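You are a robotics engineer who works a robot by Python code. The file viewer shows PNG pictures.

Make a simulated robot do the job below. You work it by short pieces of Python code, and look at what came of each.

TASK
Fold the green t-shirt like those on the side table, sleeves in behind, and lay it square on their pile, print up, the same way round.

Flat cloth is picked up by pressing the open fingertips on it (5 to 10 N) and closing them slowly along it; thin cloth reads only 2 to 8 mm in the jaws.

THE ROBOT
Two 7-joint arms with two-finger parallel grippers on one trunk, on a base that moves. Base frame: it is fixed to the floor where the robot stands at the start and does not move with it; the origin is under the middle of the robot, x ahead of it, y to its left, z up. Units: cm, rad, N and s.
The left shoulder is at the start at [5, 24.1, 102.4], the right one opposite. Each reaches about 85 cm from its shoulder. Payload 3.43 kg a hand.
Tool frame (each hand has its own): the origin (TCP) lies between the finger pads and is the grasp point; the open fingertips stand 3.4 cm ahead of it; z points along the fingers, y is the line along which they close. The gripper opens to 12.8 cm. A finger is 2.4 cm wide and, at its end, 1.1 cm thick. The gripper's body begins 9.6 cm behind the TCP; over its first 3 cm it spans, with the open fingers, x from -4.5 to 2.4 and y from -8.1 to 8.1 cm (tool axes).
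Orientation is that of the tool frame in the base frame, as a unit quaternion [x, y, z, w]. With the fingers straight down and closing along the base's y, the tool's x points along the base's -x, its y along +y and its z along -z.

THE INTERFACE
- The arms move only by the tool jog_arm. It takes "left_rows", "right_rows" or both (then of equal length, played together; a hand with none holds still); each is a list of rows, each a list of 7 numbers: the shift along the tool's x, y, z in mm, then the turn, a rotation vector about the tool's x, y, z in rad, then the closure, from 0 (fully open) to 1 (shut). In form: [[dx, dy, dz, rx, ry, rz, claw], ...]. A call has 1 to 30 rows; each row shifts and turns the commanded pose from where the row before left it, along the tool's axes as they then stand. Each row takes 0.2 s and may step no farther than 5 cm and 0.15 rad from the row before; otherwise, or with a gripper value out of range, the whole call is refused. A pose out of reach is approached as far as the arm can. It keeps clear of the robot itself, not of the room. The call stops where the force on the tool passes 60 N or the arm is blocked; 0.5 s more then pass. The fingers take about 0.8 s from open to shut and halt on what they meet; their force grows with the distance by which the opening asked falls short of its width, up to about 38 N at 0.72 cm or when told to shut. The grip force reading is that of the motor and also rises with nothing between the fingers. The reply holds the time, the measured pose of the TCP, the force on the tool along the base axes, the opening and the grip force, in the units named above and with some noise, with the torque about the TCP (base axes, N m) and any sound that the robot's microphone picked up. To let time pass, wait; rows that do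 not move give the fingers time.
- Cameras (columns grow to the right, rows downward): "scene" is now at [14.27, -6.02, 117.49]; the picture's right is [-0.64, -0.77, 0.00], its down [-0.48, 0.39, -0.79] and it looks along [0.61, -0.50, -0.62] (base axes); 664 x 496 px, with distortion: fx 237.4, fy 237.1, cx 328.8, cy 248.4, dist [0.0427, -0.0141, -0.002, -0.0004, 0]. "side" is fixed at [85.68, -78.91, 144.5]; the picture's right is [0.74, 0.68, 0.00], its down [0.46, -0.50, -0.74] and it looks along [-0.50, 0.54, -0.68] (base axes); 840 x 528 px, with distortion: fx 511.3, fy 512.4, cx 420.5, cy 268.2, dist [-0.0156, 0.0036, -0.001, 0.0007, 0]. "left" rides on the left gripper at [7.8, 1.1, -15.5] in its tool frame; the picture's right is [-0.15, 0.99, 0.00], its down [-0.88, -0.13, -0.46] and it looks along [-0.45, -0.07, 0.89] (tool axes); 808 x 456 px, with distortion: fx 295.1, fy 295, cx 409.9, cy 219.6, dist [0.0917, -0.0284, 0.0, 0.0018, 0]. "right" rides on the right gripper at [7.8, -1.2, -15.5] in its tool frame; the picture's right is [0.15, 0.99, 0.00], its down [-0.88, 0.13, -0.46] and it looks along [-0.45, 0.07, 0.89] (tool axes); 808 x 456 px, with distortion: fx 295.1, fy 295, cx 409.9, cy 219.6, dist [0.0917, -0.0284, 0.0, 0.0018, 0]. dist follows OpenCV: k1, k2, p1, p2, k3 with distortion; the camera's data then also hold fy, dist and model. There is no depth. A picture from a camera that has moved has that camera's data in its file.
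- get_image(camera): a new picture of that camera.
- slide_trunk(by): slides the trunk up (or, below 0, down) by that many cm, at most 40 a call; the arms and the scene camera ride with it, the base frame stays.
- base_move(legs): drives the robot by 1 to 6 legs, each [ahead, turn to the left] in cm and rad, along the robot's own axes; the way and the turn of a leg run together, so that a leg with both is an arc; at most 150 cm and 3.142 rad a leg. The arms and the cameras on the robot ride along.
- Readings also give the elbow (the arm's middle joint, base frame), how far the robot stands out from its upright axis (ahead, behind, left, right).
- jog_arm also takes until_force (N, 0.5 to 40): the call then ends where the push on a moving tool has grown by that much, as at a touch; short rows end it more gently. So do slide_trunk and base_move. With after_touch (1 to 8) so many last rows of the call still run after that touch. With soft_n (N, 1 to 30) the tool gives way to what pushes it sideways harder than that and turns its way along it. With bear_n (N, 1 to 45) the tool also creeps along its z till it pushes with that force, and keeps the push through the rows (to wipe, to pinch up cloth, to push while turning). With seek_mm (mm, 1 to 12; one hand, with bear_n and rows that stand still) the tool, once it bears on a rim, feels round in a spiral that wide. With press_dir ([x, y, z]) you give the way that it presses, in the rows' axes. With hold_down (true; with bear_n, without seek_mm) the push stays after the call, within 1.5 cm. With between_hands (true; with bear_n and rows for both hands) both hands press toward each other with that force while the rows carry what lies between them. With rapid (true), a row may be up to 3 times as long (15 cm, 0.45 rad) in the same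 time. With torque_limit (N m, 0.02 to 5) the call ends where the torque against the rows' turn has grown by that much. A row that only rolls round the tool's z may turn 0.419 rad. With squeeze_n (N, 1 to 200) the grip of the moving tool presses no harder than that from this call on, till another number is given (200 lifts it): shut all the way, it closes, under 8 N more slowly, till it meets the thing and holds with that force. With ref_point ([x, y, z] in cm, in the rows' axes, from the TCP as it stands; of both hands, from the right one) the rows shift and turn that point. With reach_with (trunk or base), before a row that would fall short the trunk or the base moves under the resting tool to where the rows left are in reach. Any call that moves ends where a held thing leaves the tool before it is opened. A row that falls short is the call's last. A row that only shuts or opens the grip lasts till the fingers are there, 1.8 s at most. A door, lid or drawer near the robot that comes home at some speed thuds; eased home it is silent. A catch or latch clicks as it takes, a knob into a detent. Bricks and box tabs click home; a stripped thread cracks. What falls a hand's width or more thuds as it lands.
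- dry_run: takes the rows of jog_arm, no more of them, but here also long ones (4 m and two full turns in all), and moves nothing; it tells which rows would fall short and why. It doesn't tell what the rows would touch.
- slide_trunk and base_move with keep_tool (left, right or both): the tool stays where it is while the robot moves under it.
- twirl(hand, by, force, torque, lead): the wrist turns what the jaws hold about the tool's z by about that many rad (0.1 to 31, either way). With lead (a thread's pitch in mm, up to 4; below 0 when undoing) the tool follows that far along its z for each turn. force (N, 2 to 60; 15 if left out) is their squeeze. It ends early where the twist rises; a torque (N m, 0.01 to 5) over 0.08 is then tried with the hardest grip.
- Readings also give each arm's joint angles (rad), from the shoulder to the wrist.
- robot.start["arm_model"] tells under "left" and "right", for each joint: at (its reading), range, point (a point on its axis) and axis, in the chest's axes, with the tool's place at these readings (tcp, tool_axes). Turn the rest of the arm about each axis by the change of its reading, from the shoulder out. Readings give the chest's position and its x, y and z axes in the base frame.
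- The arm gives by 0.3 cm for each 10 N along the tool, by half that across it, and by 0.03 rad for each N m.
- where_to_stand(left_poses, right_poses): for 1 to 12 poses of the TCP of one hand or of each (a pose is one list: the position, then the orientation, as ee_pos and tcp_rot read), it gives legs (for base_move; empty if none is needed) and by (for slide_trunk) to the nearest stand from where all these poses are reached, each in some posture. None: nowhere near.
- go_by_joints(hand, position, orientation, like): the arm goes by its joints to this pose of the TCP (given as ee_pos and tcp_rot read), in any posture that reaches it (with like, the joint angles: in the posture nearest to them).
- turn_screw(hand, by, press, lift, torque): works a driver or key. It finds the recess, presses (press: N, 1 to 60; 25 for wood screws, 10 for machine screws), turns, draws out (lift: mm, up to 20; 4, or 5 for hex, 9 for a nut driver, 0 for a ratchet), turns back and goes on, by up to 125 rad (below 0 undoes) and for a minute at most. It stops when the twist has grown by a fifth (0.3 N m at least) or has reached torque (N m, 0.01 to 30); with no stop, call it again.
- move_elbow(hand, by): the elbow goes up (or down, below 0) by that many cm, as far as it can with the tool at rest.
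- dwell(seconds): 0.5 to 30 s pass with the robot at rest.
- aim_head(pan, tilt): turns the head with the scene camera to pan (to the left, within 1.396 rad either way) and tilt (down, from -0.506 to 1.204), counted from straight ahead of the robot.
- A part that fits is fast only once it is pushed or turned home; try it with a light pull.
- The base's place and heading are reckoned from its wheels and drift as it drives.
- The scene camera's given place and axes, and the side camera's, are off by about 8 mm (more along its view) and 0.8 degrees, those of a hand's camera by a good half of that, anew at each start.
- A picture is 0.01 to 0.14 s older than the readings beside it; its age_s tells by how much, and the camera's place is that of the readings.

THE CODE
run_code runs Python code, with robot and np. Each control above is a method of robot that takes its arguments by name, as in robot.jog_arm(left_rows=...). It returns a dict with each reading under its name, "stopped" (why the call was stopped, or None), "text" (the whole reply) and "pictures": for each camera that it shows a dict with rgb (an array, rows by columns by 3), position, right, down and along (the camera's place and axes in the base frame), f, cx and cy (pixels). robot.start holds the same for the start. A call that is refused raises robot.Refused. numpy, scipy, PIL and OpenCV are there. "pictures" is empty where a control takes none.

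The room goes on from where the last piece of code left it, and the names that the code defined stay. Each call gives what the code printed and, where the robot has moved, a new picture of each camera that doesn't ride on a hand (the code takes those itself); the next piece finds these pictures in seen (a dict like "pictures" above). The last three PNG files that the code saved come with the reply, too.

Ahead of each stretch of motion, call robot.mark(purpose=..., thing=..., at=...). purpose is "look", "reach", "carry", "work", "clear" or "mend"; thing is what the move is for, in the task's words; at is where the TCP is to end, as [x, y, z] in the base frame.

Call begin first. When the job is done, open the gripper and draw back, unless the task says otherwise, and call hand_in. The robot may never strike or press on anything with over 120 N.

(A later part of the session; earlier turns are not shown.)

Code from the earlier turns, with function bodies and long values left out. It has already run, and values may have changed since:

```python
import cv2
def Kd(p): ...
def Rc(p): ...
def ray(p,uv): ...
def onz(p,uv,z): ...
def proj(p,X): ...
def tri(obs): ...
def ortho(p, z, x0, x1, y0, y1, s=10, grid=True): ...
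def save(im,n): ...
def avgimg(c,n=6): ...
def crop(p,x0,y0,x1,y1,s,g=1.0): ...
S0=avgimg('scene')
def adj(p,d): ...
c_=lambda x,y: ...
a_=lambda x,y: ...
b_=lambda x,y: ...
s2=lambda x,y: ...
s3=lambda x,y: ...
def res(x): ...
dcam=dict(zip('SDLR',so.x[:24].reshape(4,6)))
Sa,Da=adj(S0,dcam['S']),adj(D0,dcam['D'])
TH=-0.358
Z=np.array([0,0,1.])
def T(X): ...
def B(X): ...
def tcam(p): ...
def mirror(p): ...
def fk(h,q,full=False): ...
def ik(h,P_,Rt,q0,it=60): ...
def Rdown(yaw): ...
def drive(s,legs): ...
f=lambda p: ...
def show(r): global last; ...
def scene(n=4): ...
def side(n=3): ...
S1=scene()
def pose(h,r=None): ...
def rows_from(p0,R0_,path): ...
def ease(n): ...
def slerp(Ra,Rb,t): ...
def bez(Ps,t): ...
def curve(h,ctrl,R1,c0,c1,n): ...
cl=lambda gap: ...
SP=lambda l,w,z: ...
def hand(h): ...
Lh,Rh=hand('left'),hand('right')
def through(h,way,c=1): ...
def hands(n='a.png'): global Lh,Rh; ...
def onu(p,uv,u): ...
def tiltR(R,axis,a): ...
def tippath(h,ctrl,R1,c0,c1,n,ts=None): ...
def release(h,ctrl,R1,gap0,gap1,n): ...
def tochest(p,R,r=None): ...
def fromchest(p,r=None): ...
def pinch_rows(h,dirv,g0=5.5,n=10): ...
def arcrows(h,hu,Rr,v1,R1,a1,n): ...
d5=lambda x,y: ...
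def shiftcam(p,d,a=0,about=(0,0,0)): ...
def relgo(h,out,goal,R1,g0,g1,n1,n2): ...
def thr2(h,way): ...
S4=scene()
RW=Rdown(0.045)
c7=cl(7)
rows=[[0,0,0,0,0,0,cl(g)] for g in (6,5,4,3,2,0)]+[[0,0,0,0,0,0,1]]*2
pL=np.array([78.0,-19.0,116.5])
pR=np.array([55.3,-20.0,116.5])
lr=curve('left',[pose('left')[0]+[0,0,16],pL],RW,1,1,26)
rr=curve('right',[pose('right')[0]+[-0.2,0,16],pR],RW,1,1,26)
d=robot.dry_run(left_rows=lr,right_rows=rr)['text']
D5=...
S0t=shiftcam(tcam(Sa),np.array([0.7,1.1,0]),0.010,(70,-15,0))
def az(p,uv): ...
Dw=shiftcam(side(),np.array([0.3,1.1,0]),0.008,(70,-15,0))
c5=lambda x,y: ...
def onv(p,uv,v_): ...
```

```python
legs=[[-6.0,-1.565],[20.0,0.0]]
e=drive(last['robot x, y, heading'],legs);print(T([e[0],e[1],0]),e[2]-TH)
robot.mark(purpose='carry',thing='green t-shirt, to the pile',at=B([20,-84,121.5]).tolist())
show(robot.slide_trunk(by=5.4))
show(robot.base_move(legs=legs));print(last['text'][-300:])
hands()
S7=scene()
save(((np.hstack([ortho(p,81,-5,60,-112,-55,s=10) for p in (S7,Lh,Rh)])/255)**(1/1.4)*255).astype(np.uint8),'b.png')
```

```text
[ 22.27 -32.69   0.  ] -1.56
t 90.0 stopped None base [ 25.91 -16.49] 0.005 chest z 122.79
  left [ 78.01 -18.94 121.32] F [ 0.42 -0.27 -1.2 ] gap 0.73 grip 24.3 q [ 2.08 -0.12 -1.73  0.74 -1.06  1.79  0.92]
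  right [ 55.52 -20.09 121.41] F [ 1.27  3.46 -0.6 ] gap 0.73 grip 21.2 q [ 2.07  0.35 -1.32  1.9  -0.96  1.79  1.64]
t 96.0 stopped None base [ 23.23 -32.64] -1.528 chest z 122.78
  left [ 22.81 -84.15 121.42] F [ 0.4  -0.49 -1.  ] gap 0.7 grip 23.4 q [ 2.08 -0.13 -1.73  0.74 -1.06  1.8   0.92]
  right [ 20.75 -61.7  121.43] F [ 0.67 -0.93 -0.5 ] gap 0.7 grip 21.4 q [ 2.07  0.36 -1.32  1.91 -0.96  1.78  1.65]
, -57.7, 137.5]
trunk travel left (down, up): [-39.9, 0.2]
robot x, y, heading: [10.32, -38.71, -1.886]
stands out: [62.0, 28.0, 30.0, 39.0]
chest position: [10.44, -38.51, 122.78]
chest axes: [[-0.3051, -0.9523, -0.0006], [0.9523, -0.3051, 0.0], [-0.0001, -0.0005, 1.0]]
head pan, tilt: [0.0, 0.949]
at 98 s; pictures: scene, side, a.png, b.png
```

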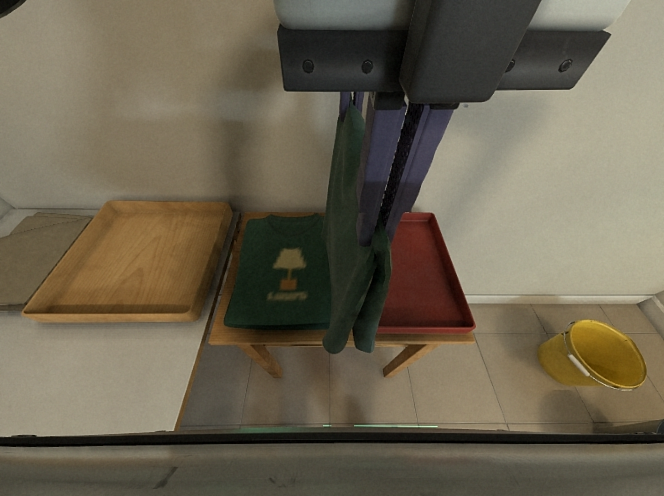

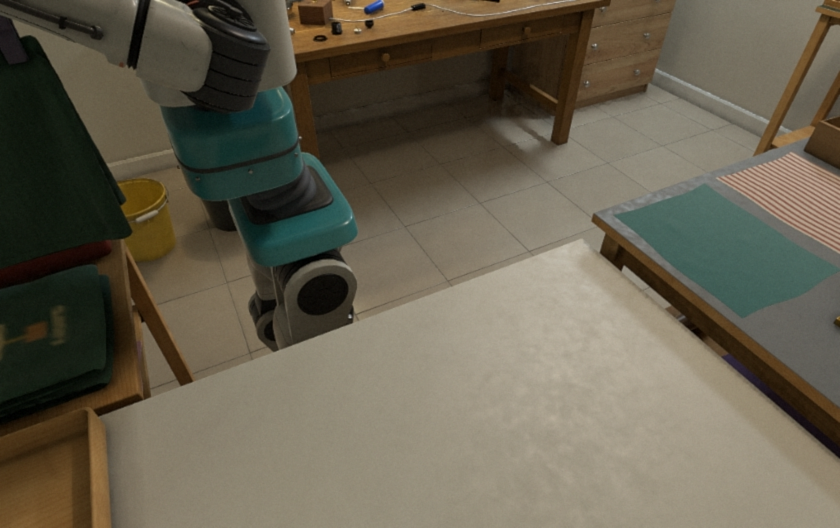

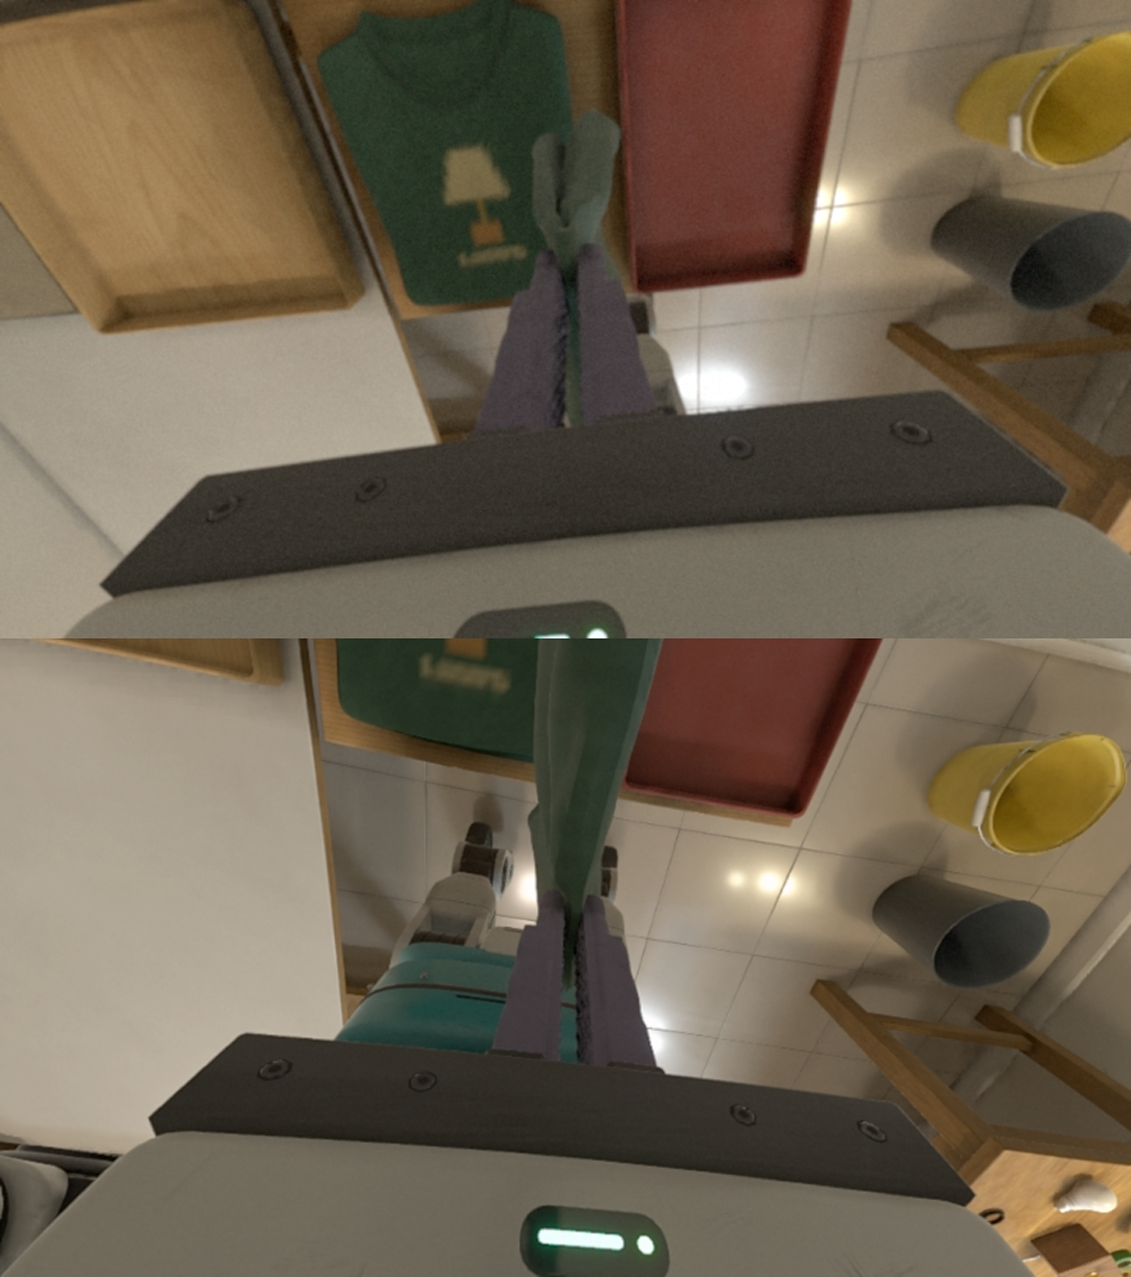

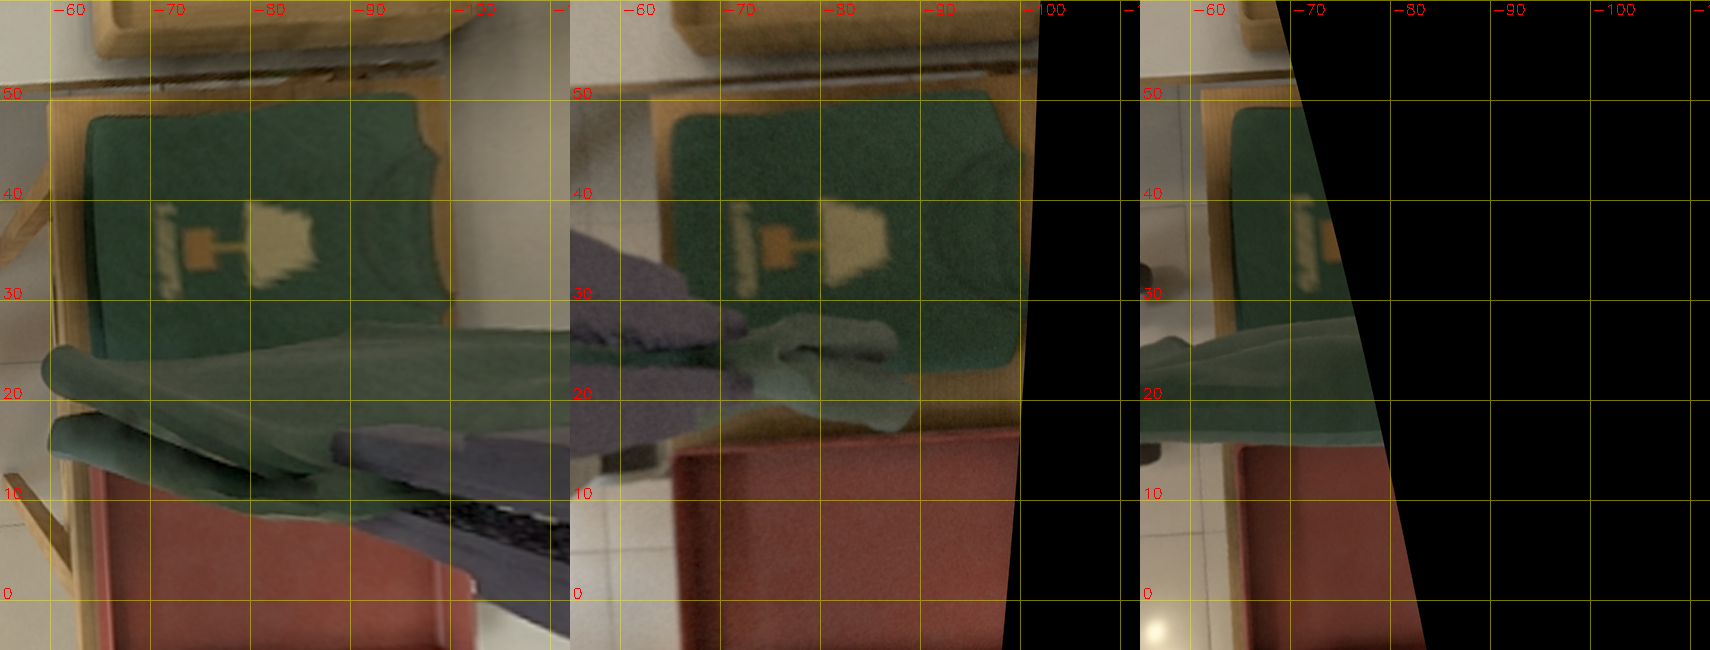

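```python
Lp=tcam(adj(avgimg('left',6),dcam['L']));Sp=scene(6)
def blob(p,X,rad,kind):
    uv=proj(p,[X])[0];im=p['rgb'].astype(float);yy,xx=np.mgrid[:im.shape[0],:im.shape[1]]
    near=(xx-uv[0])**2+(yy-uv[1])**2<rad**2
    w=np.clip(im[...,0]-im[...,1]-8,0,None) if kind=='o' else np.clip(im[...,0]-75,0,None)*(im[...,1]>im[...,0]*0.85)
    w=w*near;return np.array([(w*xx).sum(),(w*yy).sum()])/w.sum()
for X,k,r1,r2 in (([35.2,-75.2,81],'o',10,16),([35.7,-83,81],'y',19,30)):
    print(tri([(Sp,blob(Sp,X,r1,k)),(Lp,blob(Lp,X,r2,k))]))
save(((np.hstack([ortho(p,81.3,10,58,-108,-56,s=16) for p in (Sp,Lp)])/255)**(1/1.6)*255).astype(np.uint8),'b.png')
save(crop(Sp,190,180,400,360,6,1.5),'a.png')
```

```text
(array([ 35.45, -75.46,  80.  ]), [array([-0.5, -0.1]), array([ 0.6, -0.1])])
(array([ 36.48, -83.34,  79.78]), [array([-0.9, -0.2]), array([ 1.4, -0.1])])
at 98 s; pictures: b.png, a.png
```

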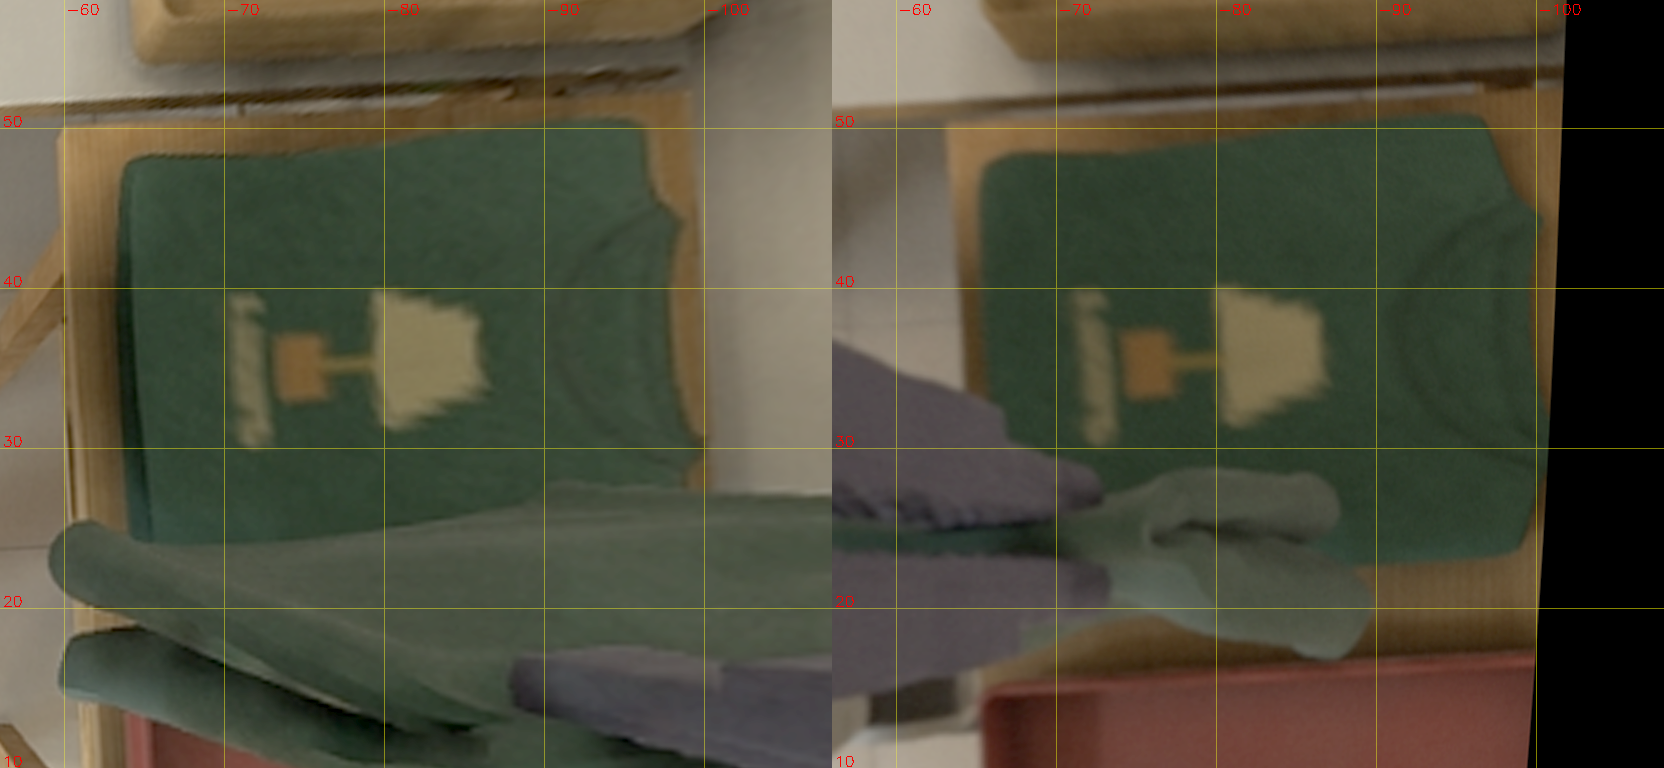

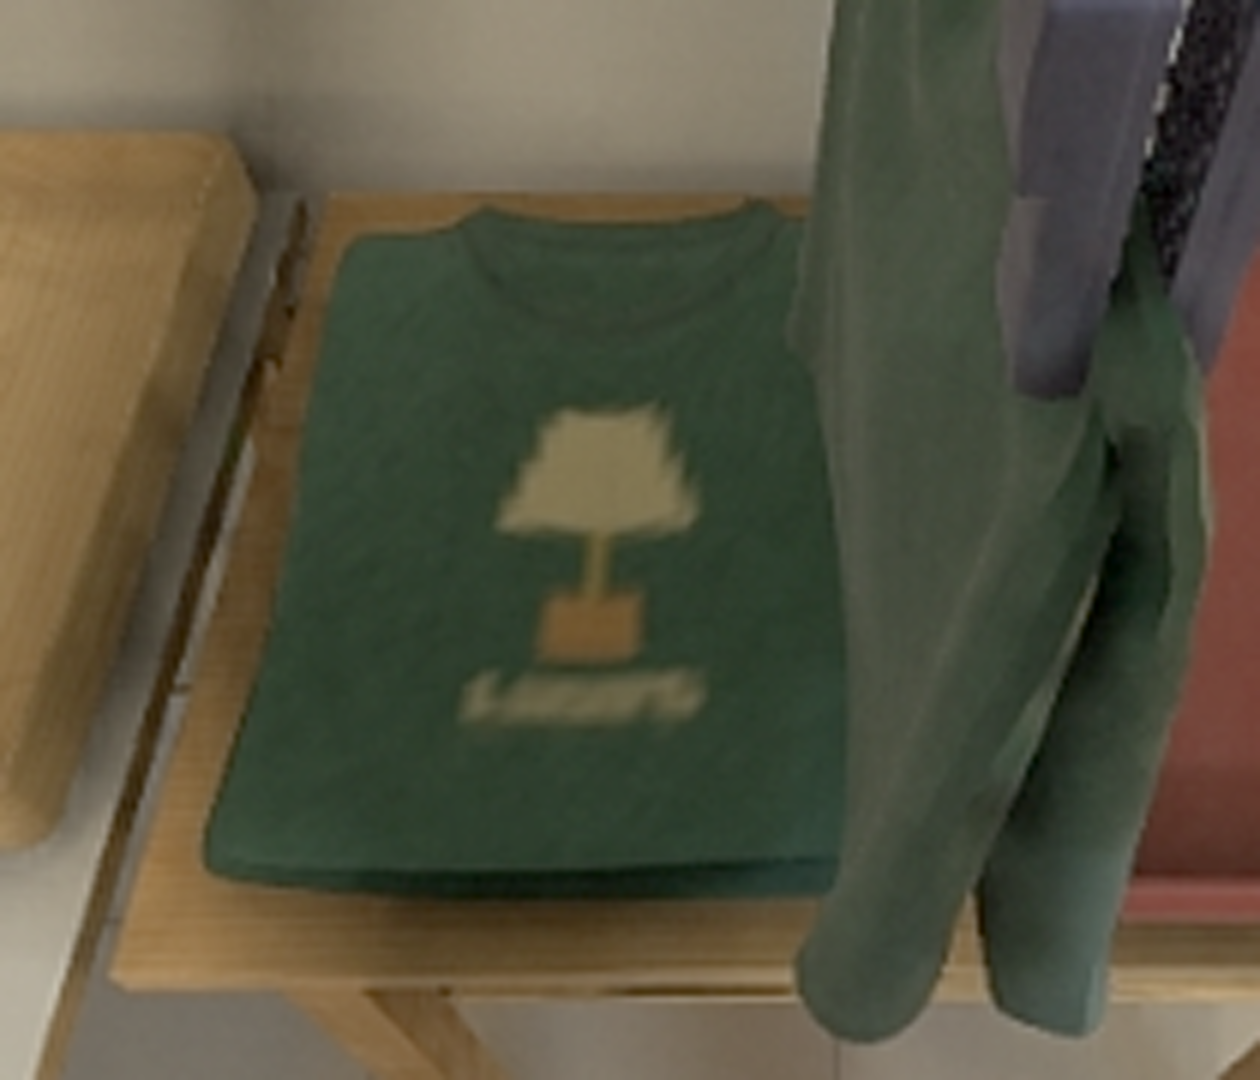

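```python
O=np.array([34.9,-65.0,0]);PA=0.072;A_=np.array([np.sin(PA),-np.cos(PA),0]);B_=np.array([np.cos(PA),np.sin(PA),0])
PP=lambda a,b,z:O+a*A_+b*B_+z*Z
def toP(X): X=np.array(X)-O;return np.array([X@A_,X@B_,X@Z]).T
def pair(mid,yaw,tilt,half,cl_=1):
    x=np.array([np.cos(yaw),np.sin(yaw),0]);R=tiltR(Rdown(yaw),-x,tilt)
    return (mid+half*x-3.4*R[:,2],R,cl_),(mid-half*x-3.4*R[:,2],R,cl_)
def pair_rows(states):
    ps=[pair(*s) for s in states]
    return rows_from(*pose('left'),[p[0] for p in ps]),rows_from(*pose('right'),[p[1] for p in ps]),ps
tip=lambda h:pose(h)[0]+3.4*pose(h)[1][:,2]
m0=(tip('left')+tip('right'))/2;dv=tip('left')-tip('right');y0=np.arctan2(dv[1],dv[0]);half=np.linalg.norm(dv)/2;print(m0,y0,half)
m1=PP(34.5,0,117.3);st=[]
for t in ease(30):
    k=min(1,t/0.88);k=0.6*k+0.4*k*k*(3-2*k)
    st.append((bez([m0,PP(15,-2,118),m1],t),y0+(PA-y0)*k,0.55*t**1.3,half))
lr,rr,ps=pair_rows(st);print(ps[-1][0][1][:,2])
body=np.array([[x,y,z] for x in (-4.5,2.4) for y in (-8.1,8.1) for z in (-9.6,-13)]+[[11,0,-15],[10,3,-15],[10,-3,-15],[0,0,3.4]])
print('max a of the hands',[round(max(toP(p[i][0]+body@p[i][1].T)[:,0].max() for i in (0,1)),1) for p in ps[::3]+ps[-1:]])
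print(np.abs(np.array(lr)).max(0),np.abs(np.array(rr)).max(0))
d=robot.dry_run(left_rows=lr,right_rows=rr)['text'];print(d)
```

```text
[ 21.78 -72.91 118.03] -1.4794670265457446 11.284802164009566
[ 0.04 -0.52 -0.85]
max a of the hands [np.float64(29.5), np.float64(30.5), np.float64(31.4), np.float64(31.9), np.float64(31.1), np.float64(30.3), np.float64(30.4), np.float64(30.6), np.float64(31.5), np.float64(33.6), np.float64(34.6)]
[11.35 12.4   5.14  0.03  0.02  0.09  1.  ] [12.22 16.94  7.2   0.03  0.02  0.09  1.  ]
every row is in reach
at 98 s; pictures: scene, side
```

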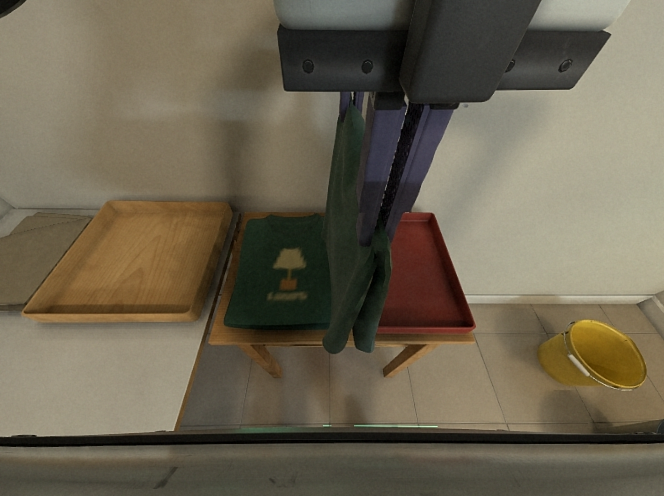

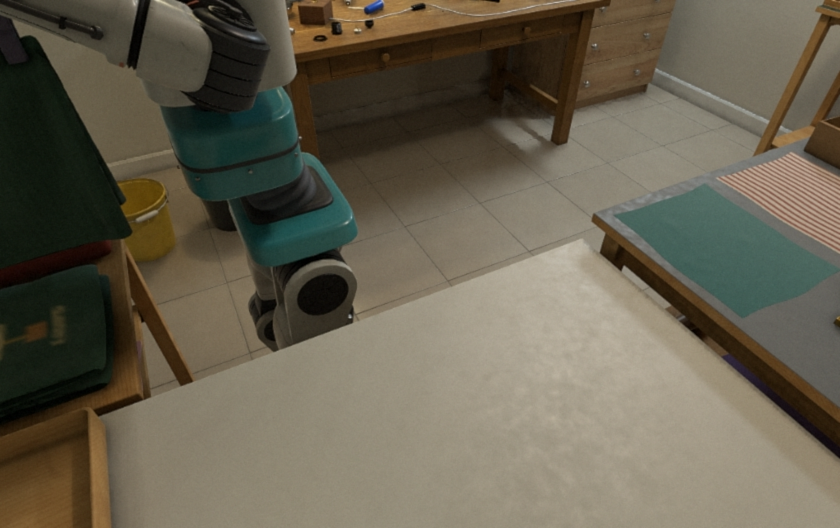

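```python
robot.mark(purpose='carry',thing='green t-shirt, over the pile',at=B(ps[-1][0][0]).tolist())
show(robot.jog_arm(left_rows=lr,right_rows=rr));hands()
S8=scene();save(crop(S8,170,40,430,360,4,1.5),'b.png');print(toP(tip('left')),toP(tip('right')))
```

```text
t 104.5 stopped None base [ 23.23 -32.68] -1.528 chest z 122.74
  left [ 48.48 -96.78 120.22] F [-0.15  0.69 -0.9 ] gap 0.7 grip 22.4 q [ 2.17  0.53 -2.01  1.28 -1.41  1.2   2.29]
  right [ 25.93 -98.42 120.22] F [ 3.26 -1.88 -3.  ] gap 0.7 grip 21.1 q [ 1.97  0.01 -1.69  0.89 -1.6   1.37 -0.7 ]
[ 34.44  11.27 117.32] [ 34.47 -11.35 117.32]
at 107 s; pictures: scene, side, a.png, b.png
```

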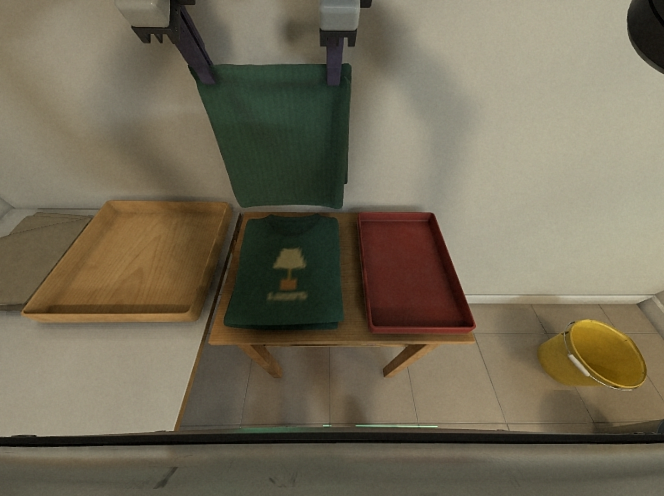

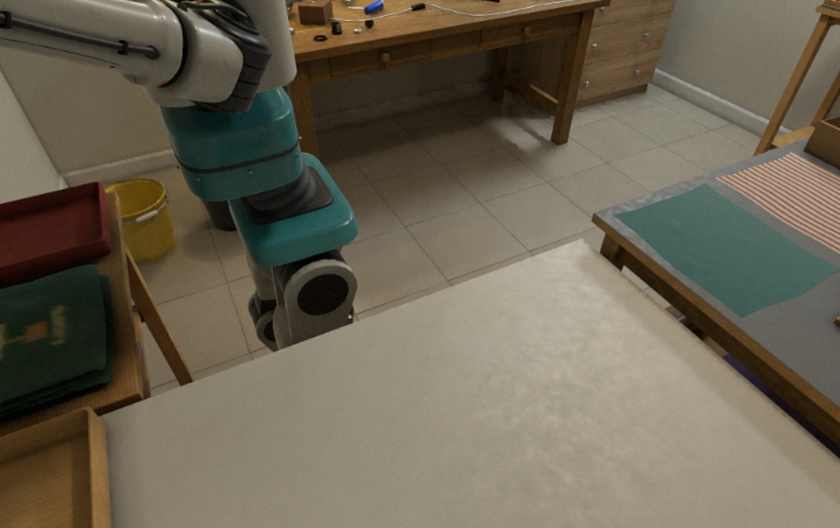

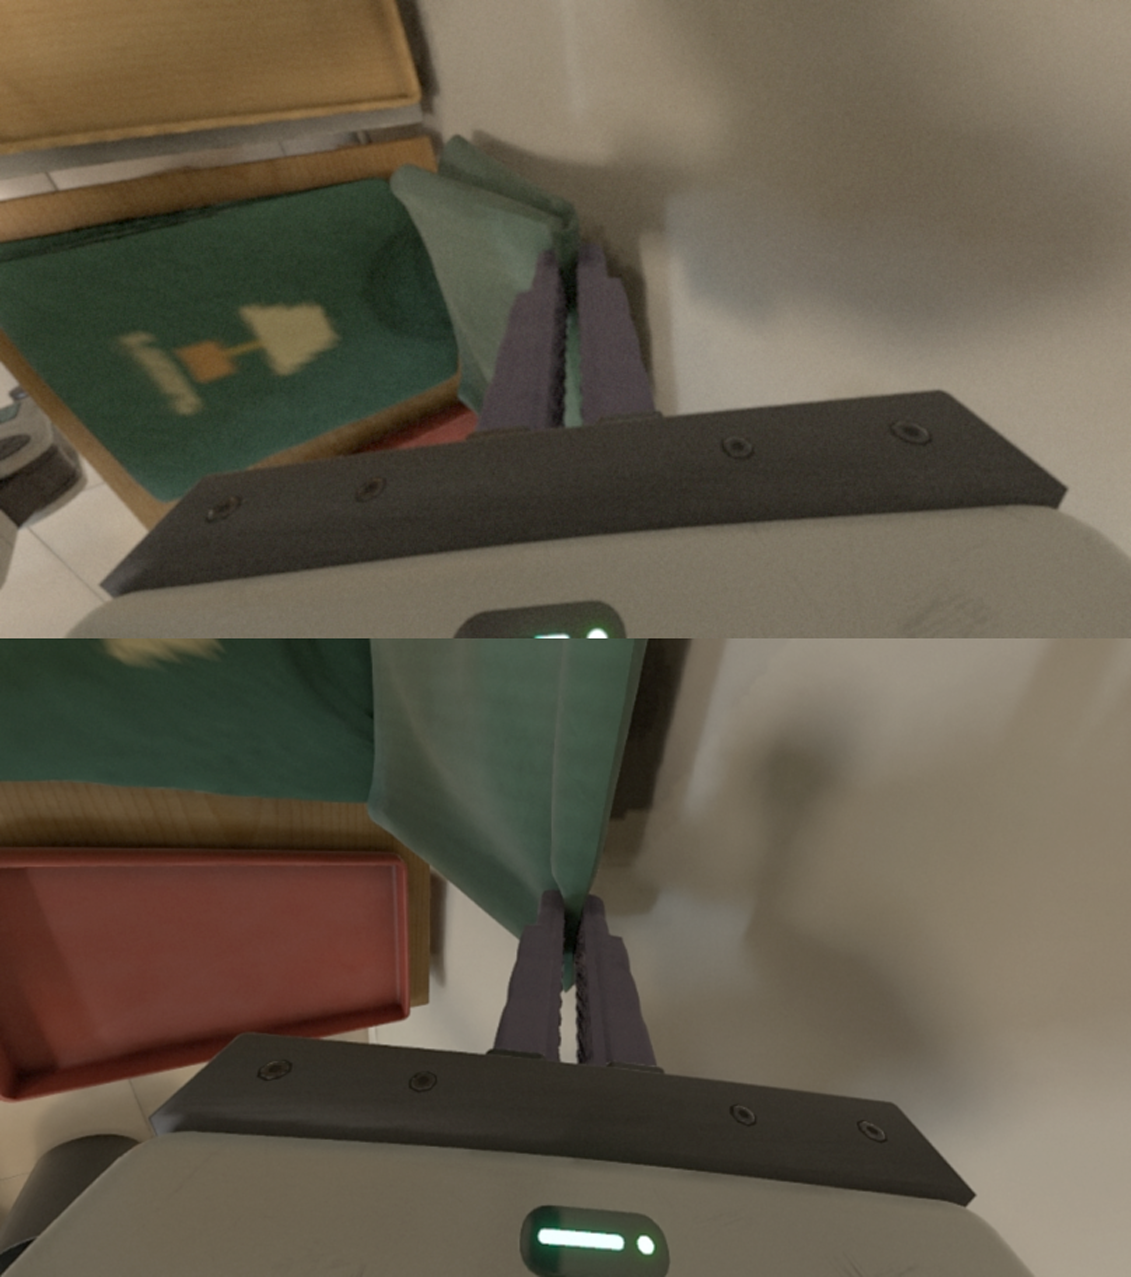

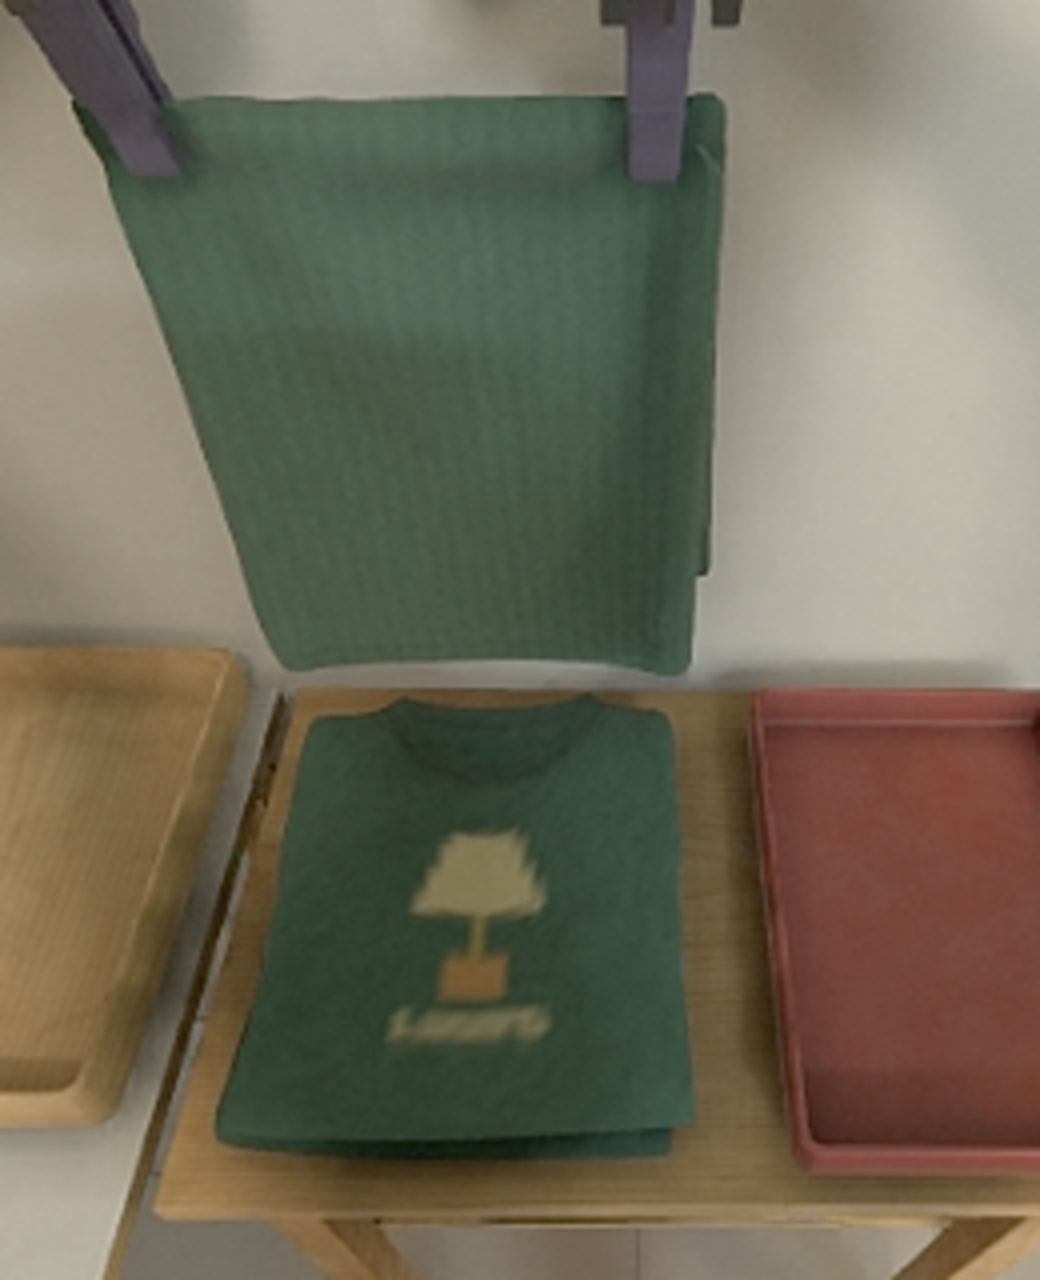

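```python
e8=lambda x,y:np.array((170+x/4-.4,40+y/4-.4));hl=lambda x,y:np.array((x/1.4,y/1.4));hr=lambda x,y:np.array((x/1.4,(y-638)/1.4))
for n,o in {'hem left':[(S8,e8(288,668)),(Lh,hl(394,178))],'hem right':[(S8,e8(684,672)),(Rh,hr(370,812))],
 'shoulder right?':[(S8,e8(708,573)),(Rh,hr(400,830))],'pile base':[(S8,blob(S8,[35.3,-75.3,80.5],10,'o')),(Lh,blob(Lh,[35.3,-75.3,80.5],22,'o'))],
 'pile shade':[(S8,blob(S8,[36,-83,80.5],19,'y')),(Lh,blob(Lh,[36,-83,80.5],42,'y'))],
 'side table far left':[(S8,e8(298,689)),(Lh,hl(430,137))]}.items():
    X,e=tri(o);print(n,toP(X),e)
print('pile corners',toP(onz(S8,[e8(218,1130),e8(694,1120),e8(312,716),e8(672,712),e8(403,697),e8(590,694),e8(460,1140)],80.5)))
print('left top half corner',[toP(onz(Lh,[hl(457,137)],z)) for z in (86,88)])
```

```text
hem left [32.43 13.98 86.11] [array([-0.2,  0.1]), array([0.5, 0.4])]
hem right [ 29.9  -13.91  87.8 ] [array([-2.4,  0.6]), array([1.4, 5.4])]
shoulder right? [ 31.11 -14.44  95.13] [array([-5.3,  1.5]), array([ 2.5, 12.3])]
pile base [10.1  -0.32 80.53] [array([-0.4,  0.3]), array([0.9, 0.4])]
pile shade [17.4  -0.23 80.81] [array([-0.6,  0.4]), array([1.1, 0.7])]
side table far left [39.21 16.88 77.21] [array([ 0.2, -0.1]), array([-0.3, -0.3])]
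pile corners [[  0.63  13.4   80.5 ]
 [  0.62 -14.05  80.5 ]
 [ 33.01  13.81  80.5 ]
 [ 33.17 -14.16  80.5 ]
 [ 35.     7.07  80.5 ]
 [ 35.2   -7.7   80.5 ]
 [ -0.28  -0.5   80.5 ]]
left top half corner [array([[39.9 , 16.71, 86.  ]]), array([[39.3, 16.8, 88. ]])]
at 107 s; pictures: none, as the robot has not moved
```

```python
from scipy.interpolate import PchipInterpolator
wp=np.array([[34.45,117.3],[35.4,114.3],[35.0,111.6],[31.6,108.5],[23,100.6],[12.5,90.7],[6.5,85.0],[3.3,82.6]])
s=np.r_[0,np.cumsum(np.linalg.norm(np.diff(wp,axis=0),axis=1))];s/=s[-1];f=PchipInterpolator(s,wp)
st=[(PP(f(t)[0],-0.35*min(1,t*8),f(t)[1]),PA,0.55-0.2*t**2,half) for t in ease(30)]
lr,rr,ps=pair_rows(st)
d=robot.dry_run(left_rows=lr,right_rows=rr)['text'];print(d)
if d.startswith('every'):
    robot.mark(purpose='carry',thing='green t-shirt, lay on the pile',at=B(ps[-1][0][0]).tolist())
    show(robot.jog_arm(left_rows=lr,right_rows=rr));hands()
    S8=scene();save(crop(S8,170,170,430,380,5,1.5),'b.png');print(toP(tip('left')),toP(tip('right')))
    save(crop(side(),0,220,200,440,5,1.8),'c.png')
```

```text
every row is in reach
t 112.9 stopped None base [ 23.23 -32.69] -1.528 chest z 122.84
  left [ 45.78 -66.81  86.21] F [-0.68 -5.59 10.2 ] gap 0.78 grip 25.9 q [ 0.93  1.02 -1.51  2.37 -2.53  1.42  3.02]
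  right [ 23.48 -68.21  86.15] F [ 3.81 -6.48  5.1 ] gap 0.78 grip 24.3 q [ 1.54  0.17 -2.07  2.06 -2.2   1.31  0.49]
[ 3.83 10.73 83.04] [  3.6  -11.62  82.98]
at 118 s; pictures: scene, side, a.png, b.png, c.png
```

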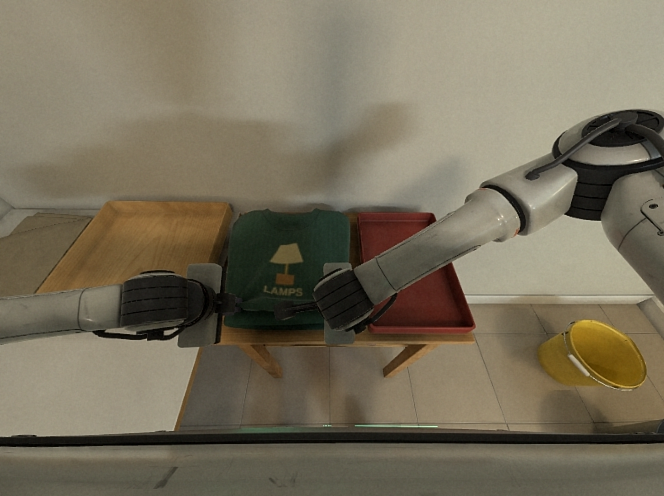

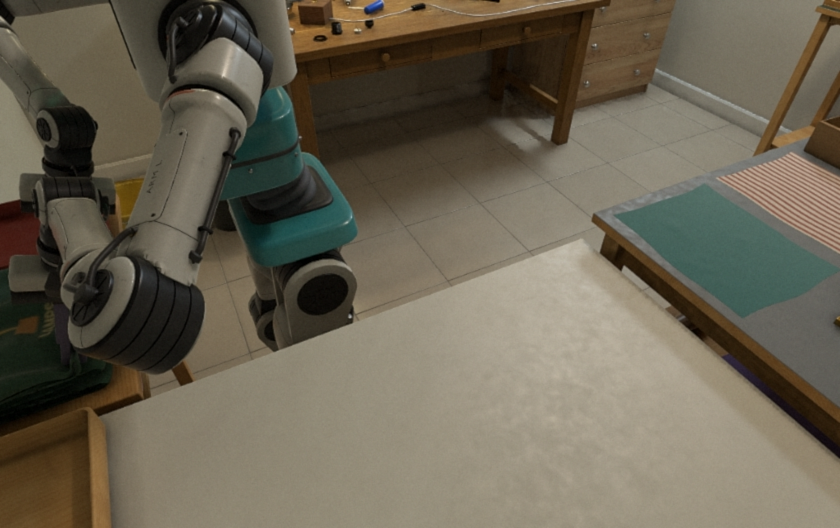

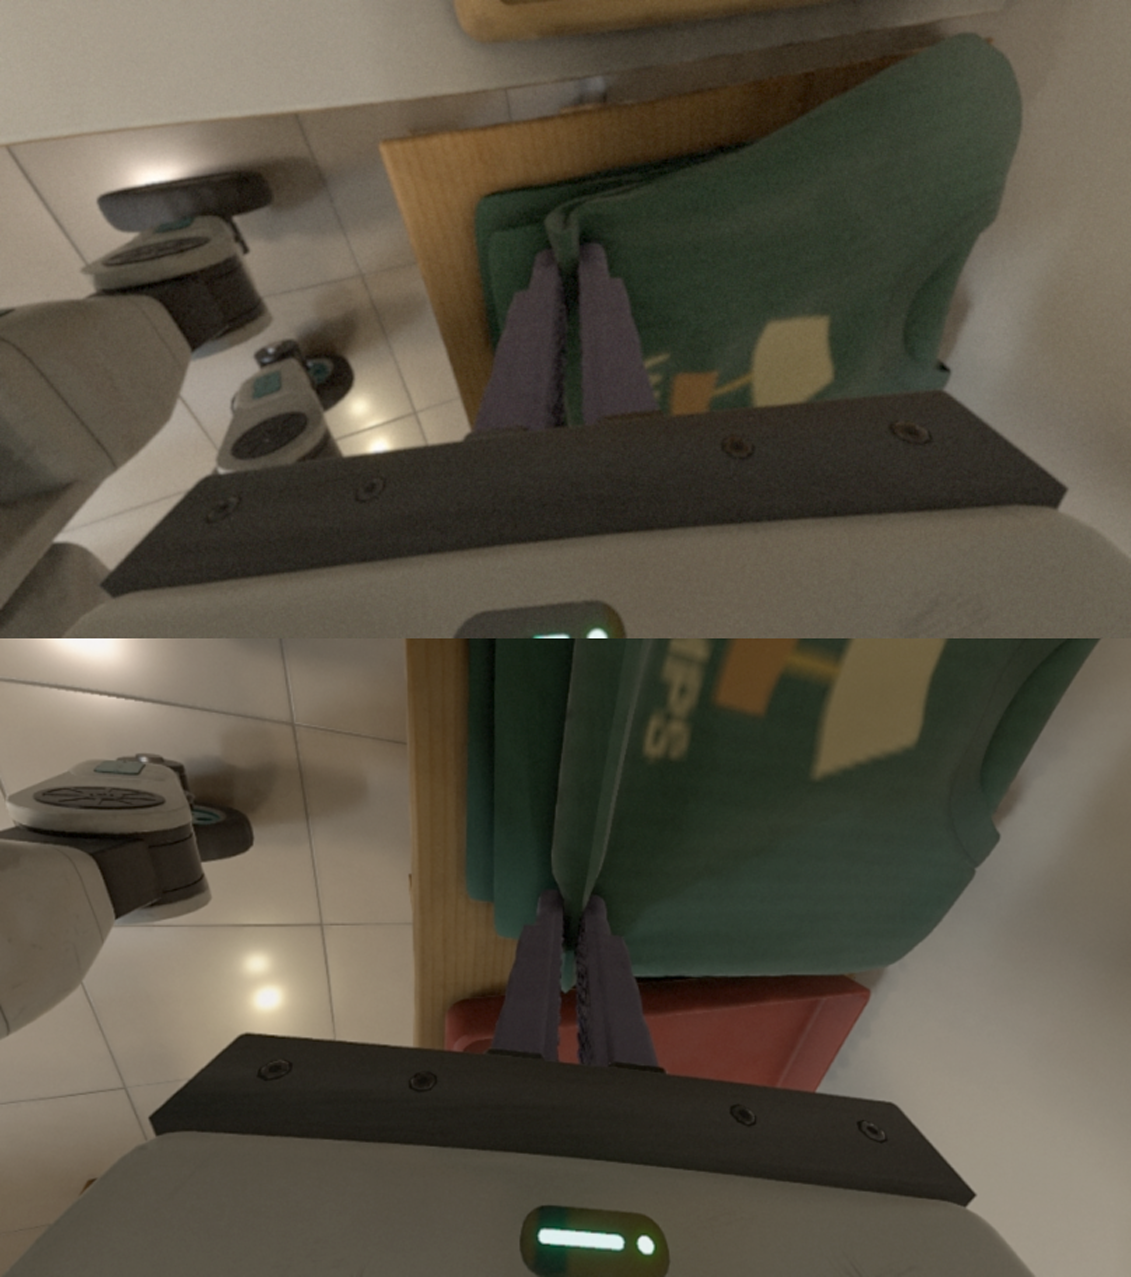

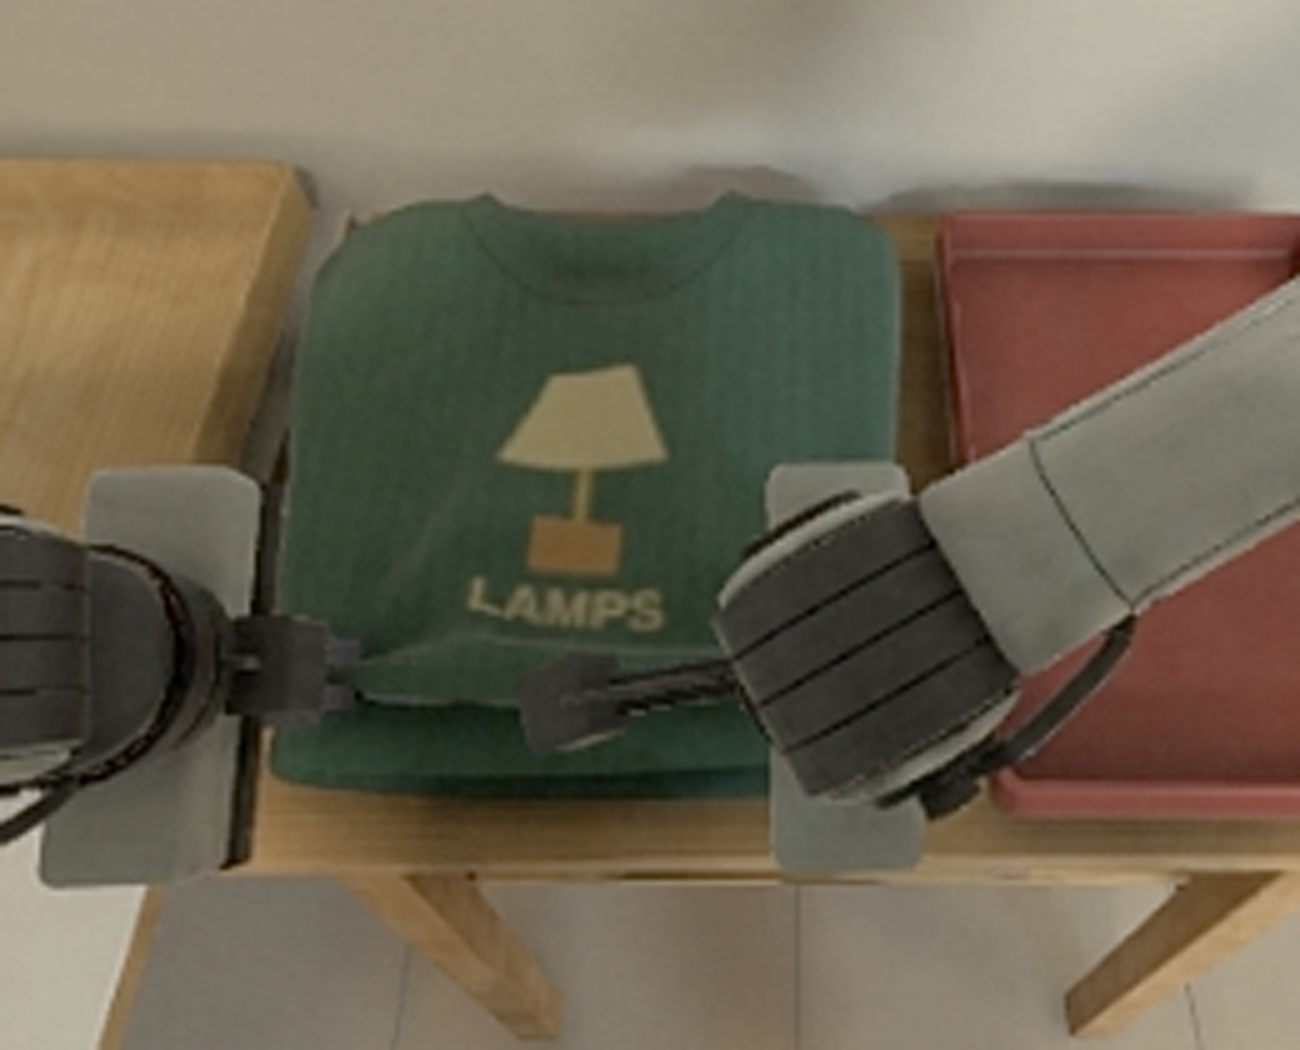

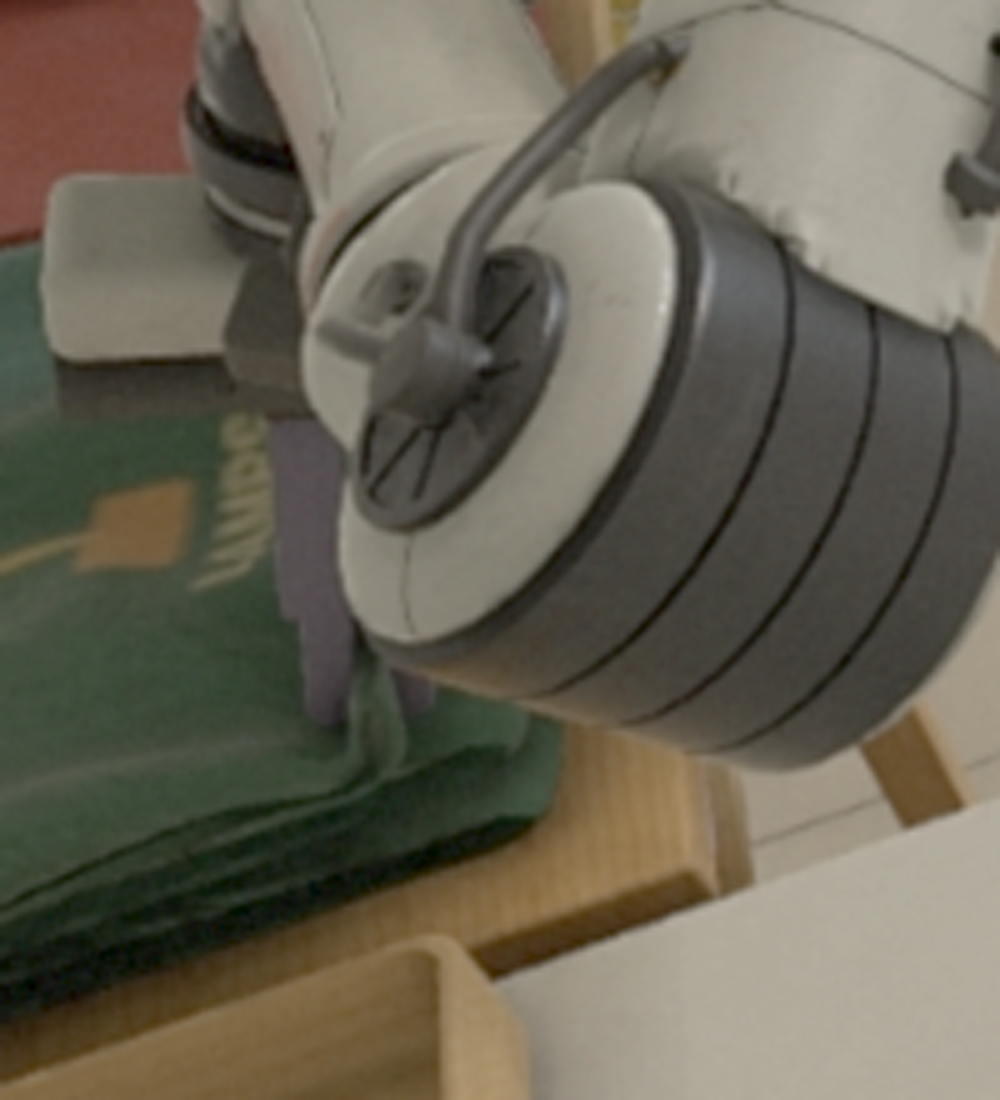

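```python
PM=np.array([A_,B_,Z])
def pcam(p):
    q=dict(p);q['position']=PM@(p['position']-O)
    for k in ('right','down','along'): q[k]=PM@p[k]
    return q
def pview(p,z,s=13,g=1.6):
    im=ortho(pcam(p),z,-8,44,-24,24,s=s);im=((im/255)**(1/g)*255).astype(np.uint8)
    pl=np.array([(0.3,13.5),(33,13.8),(35,7),(33.8,0),(35.2,-7.7),(33.2,-14.1),(0.5,-14.05),(-0.3,0)])
    cv2.polylines(im,[np.c_[(24-pl[:,1])*s,(44-pl[:,0])*s].astype(np.int32)],True,(255,80,255),1);return im
e9=lambda x,y:np.array((170+x/5-.4,170+y/5-.4))
for n,o in {'neck tip right':[(S8,e9(730,191)),(Rh,hr(1000,836)),(Lh,hl(950,370))],'neck tip left':[(S8,e9(490,193)),(Lh,hl(996,220))],
 'shade BR':[(S8,e9(668,457)),(Rh,hr(813,778))],'shade BL':[(S8,e9(498,456)),(Lh,hl(768,319))],'shade TL':[(S8,e9(548,375)),(Lh,hl(828,316))],
 'base BR':[(S8,e9(620,574)),(Rh,hr(716,706))],'left shoulder':[(S8,e9(335,255)),(Lh,hl(968,34))],'right shoulder':[(S8,e9(890,230)),(Rh,hr(893,963))]}.items():
    X,e=tri(o);print(n,toP(X),np.round(e,0).tolist())
save(np.hstack([pview(p,84.5) for p in (S8,Lh,Rh)]),'a.png')
```

```text
neck tip right [35.09 -7.04 82.93] [[-1.0, 0.0], [4.0, 5.0], [-5.0, -2.0]]
neck tip left [33.07  6.67 84.55] [[1.0, 1.0], [5.0, -2.0]]
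shade BR [15.51 -4.33 82.99] [[0.0, 0.0], [0.0, -0.0]]
shade BL [15.47  4.46 83.62] [[-0.0, -0.0], [-2.0, 0.0]]
shade TL [21.09  2.55 83.04] [[-0.0, -0.0], [-1.0, 0.0]]
base BR [ 9.2  -2.08 82.09] [[-0.0, -0.0], [-0.0, 1.0]]
left shoulder [33.02 17.47 79.82] [[-0.0, -0.0], [-2.0, 1.0]]
right shoulder [ 32.85 -17.18  81.8 ] [[-0.0, -0.0], [-0.0, 0.0]]
at 118 s; pictures: a.png
```

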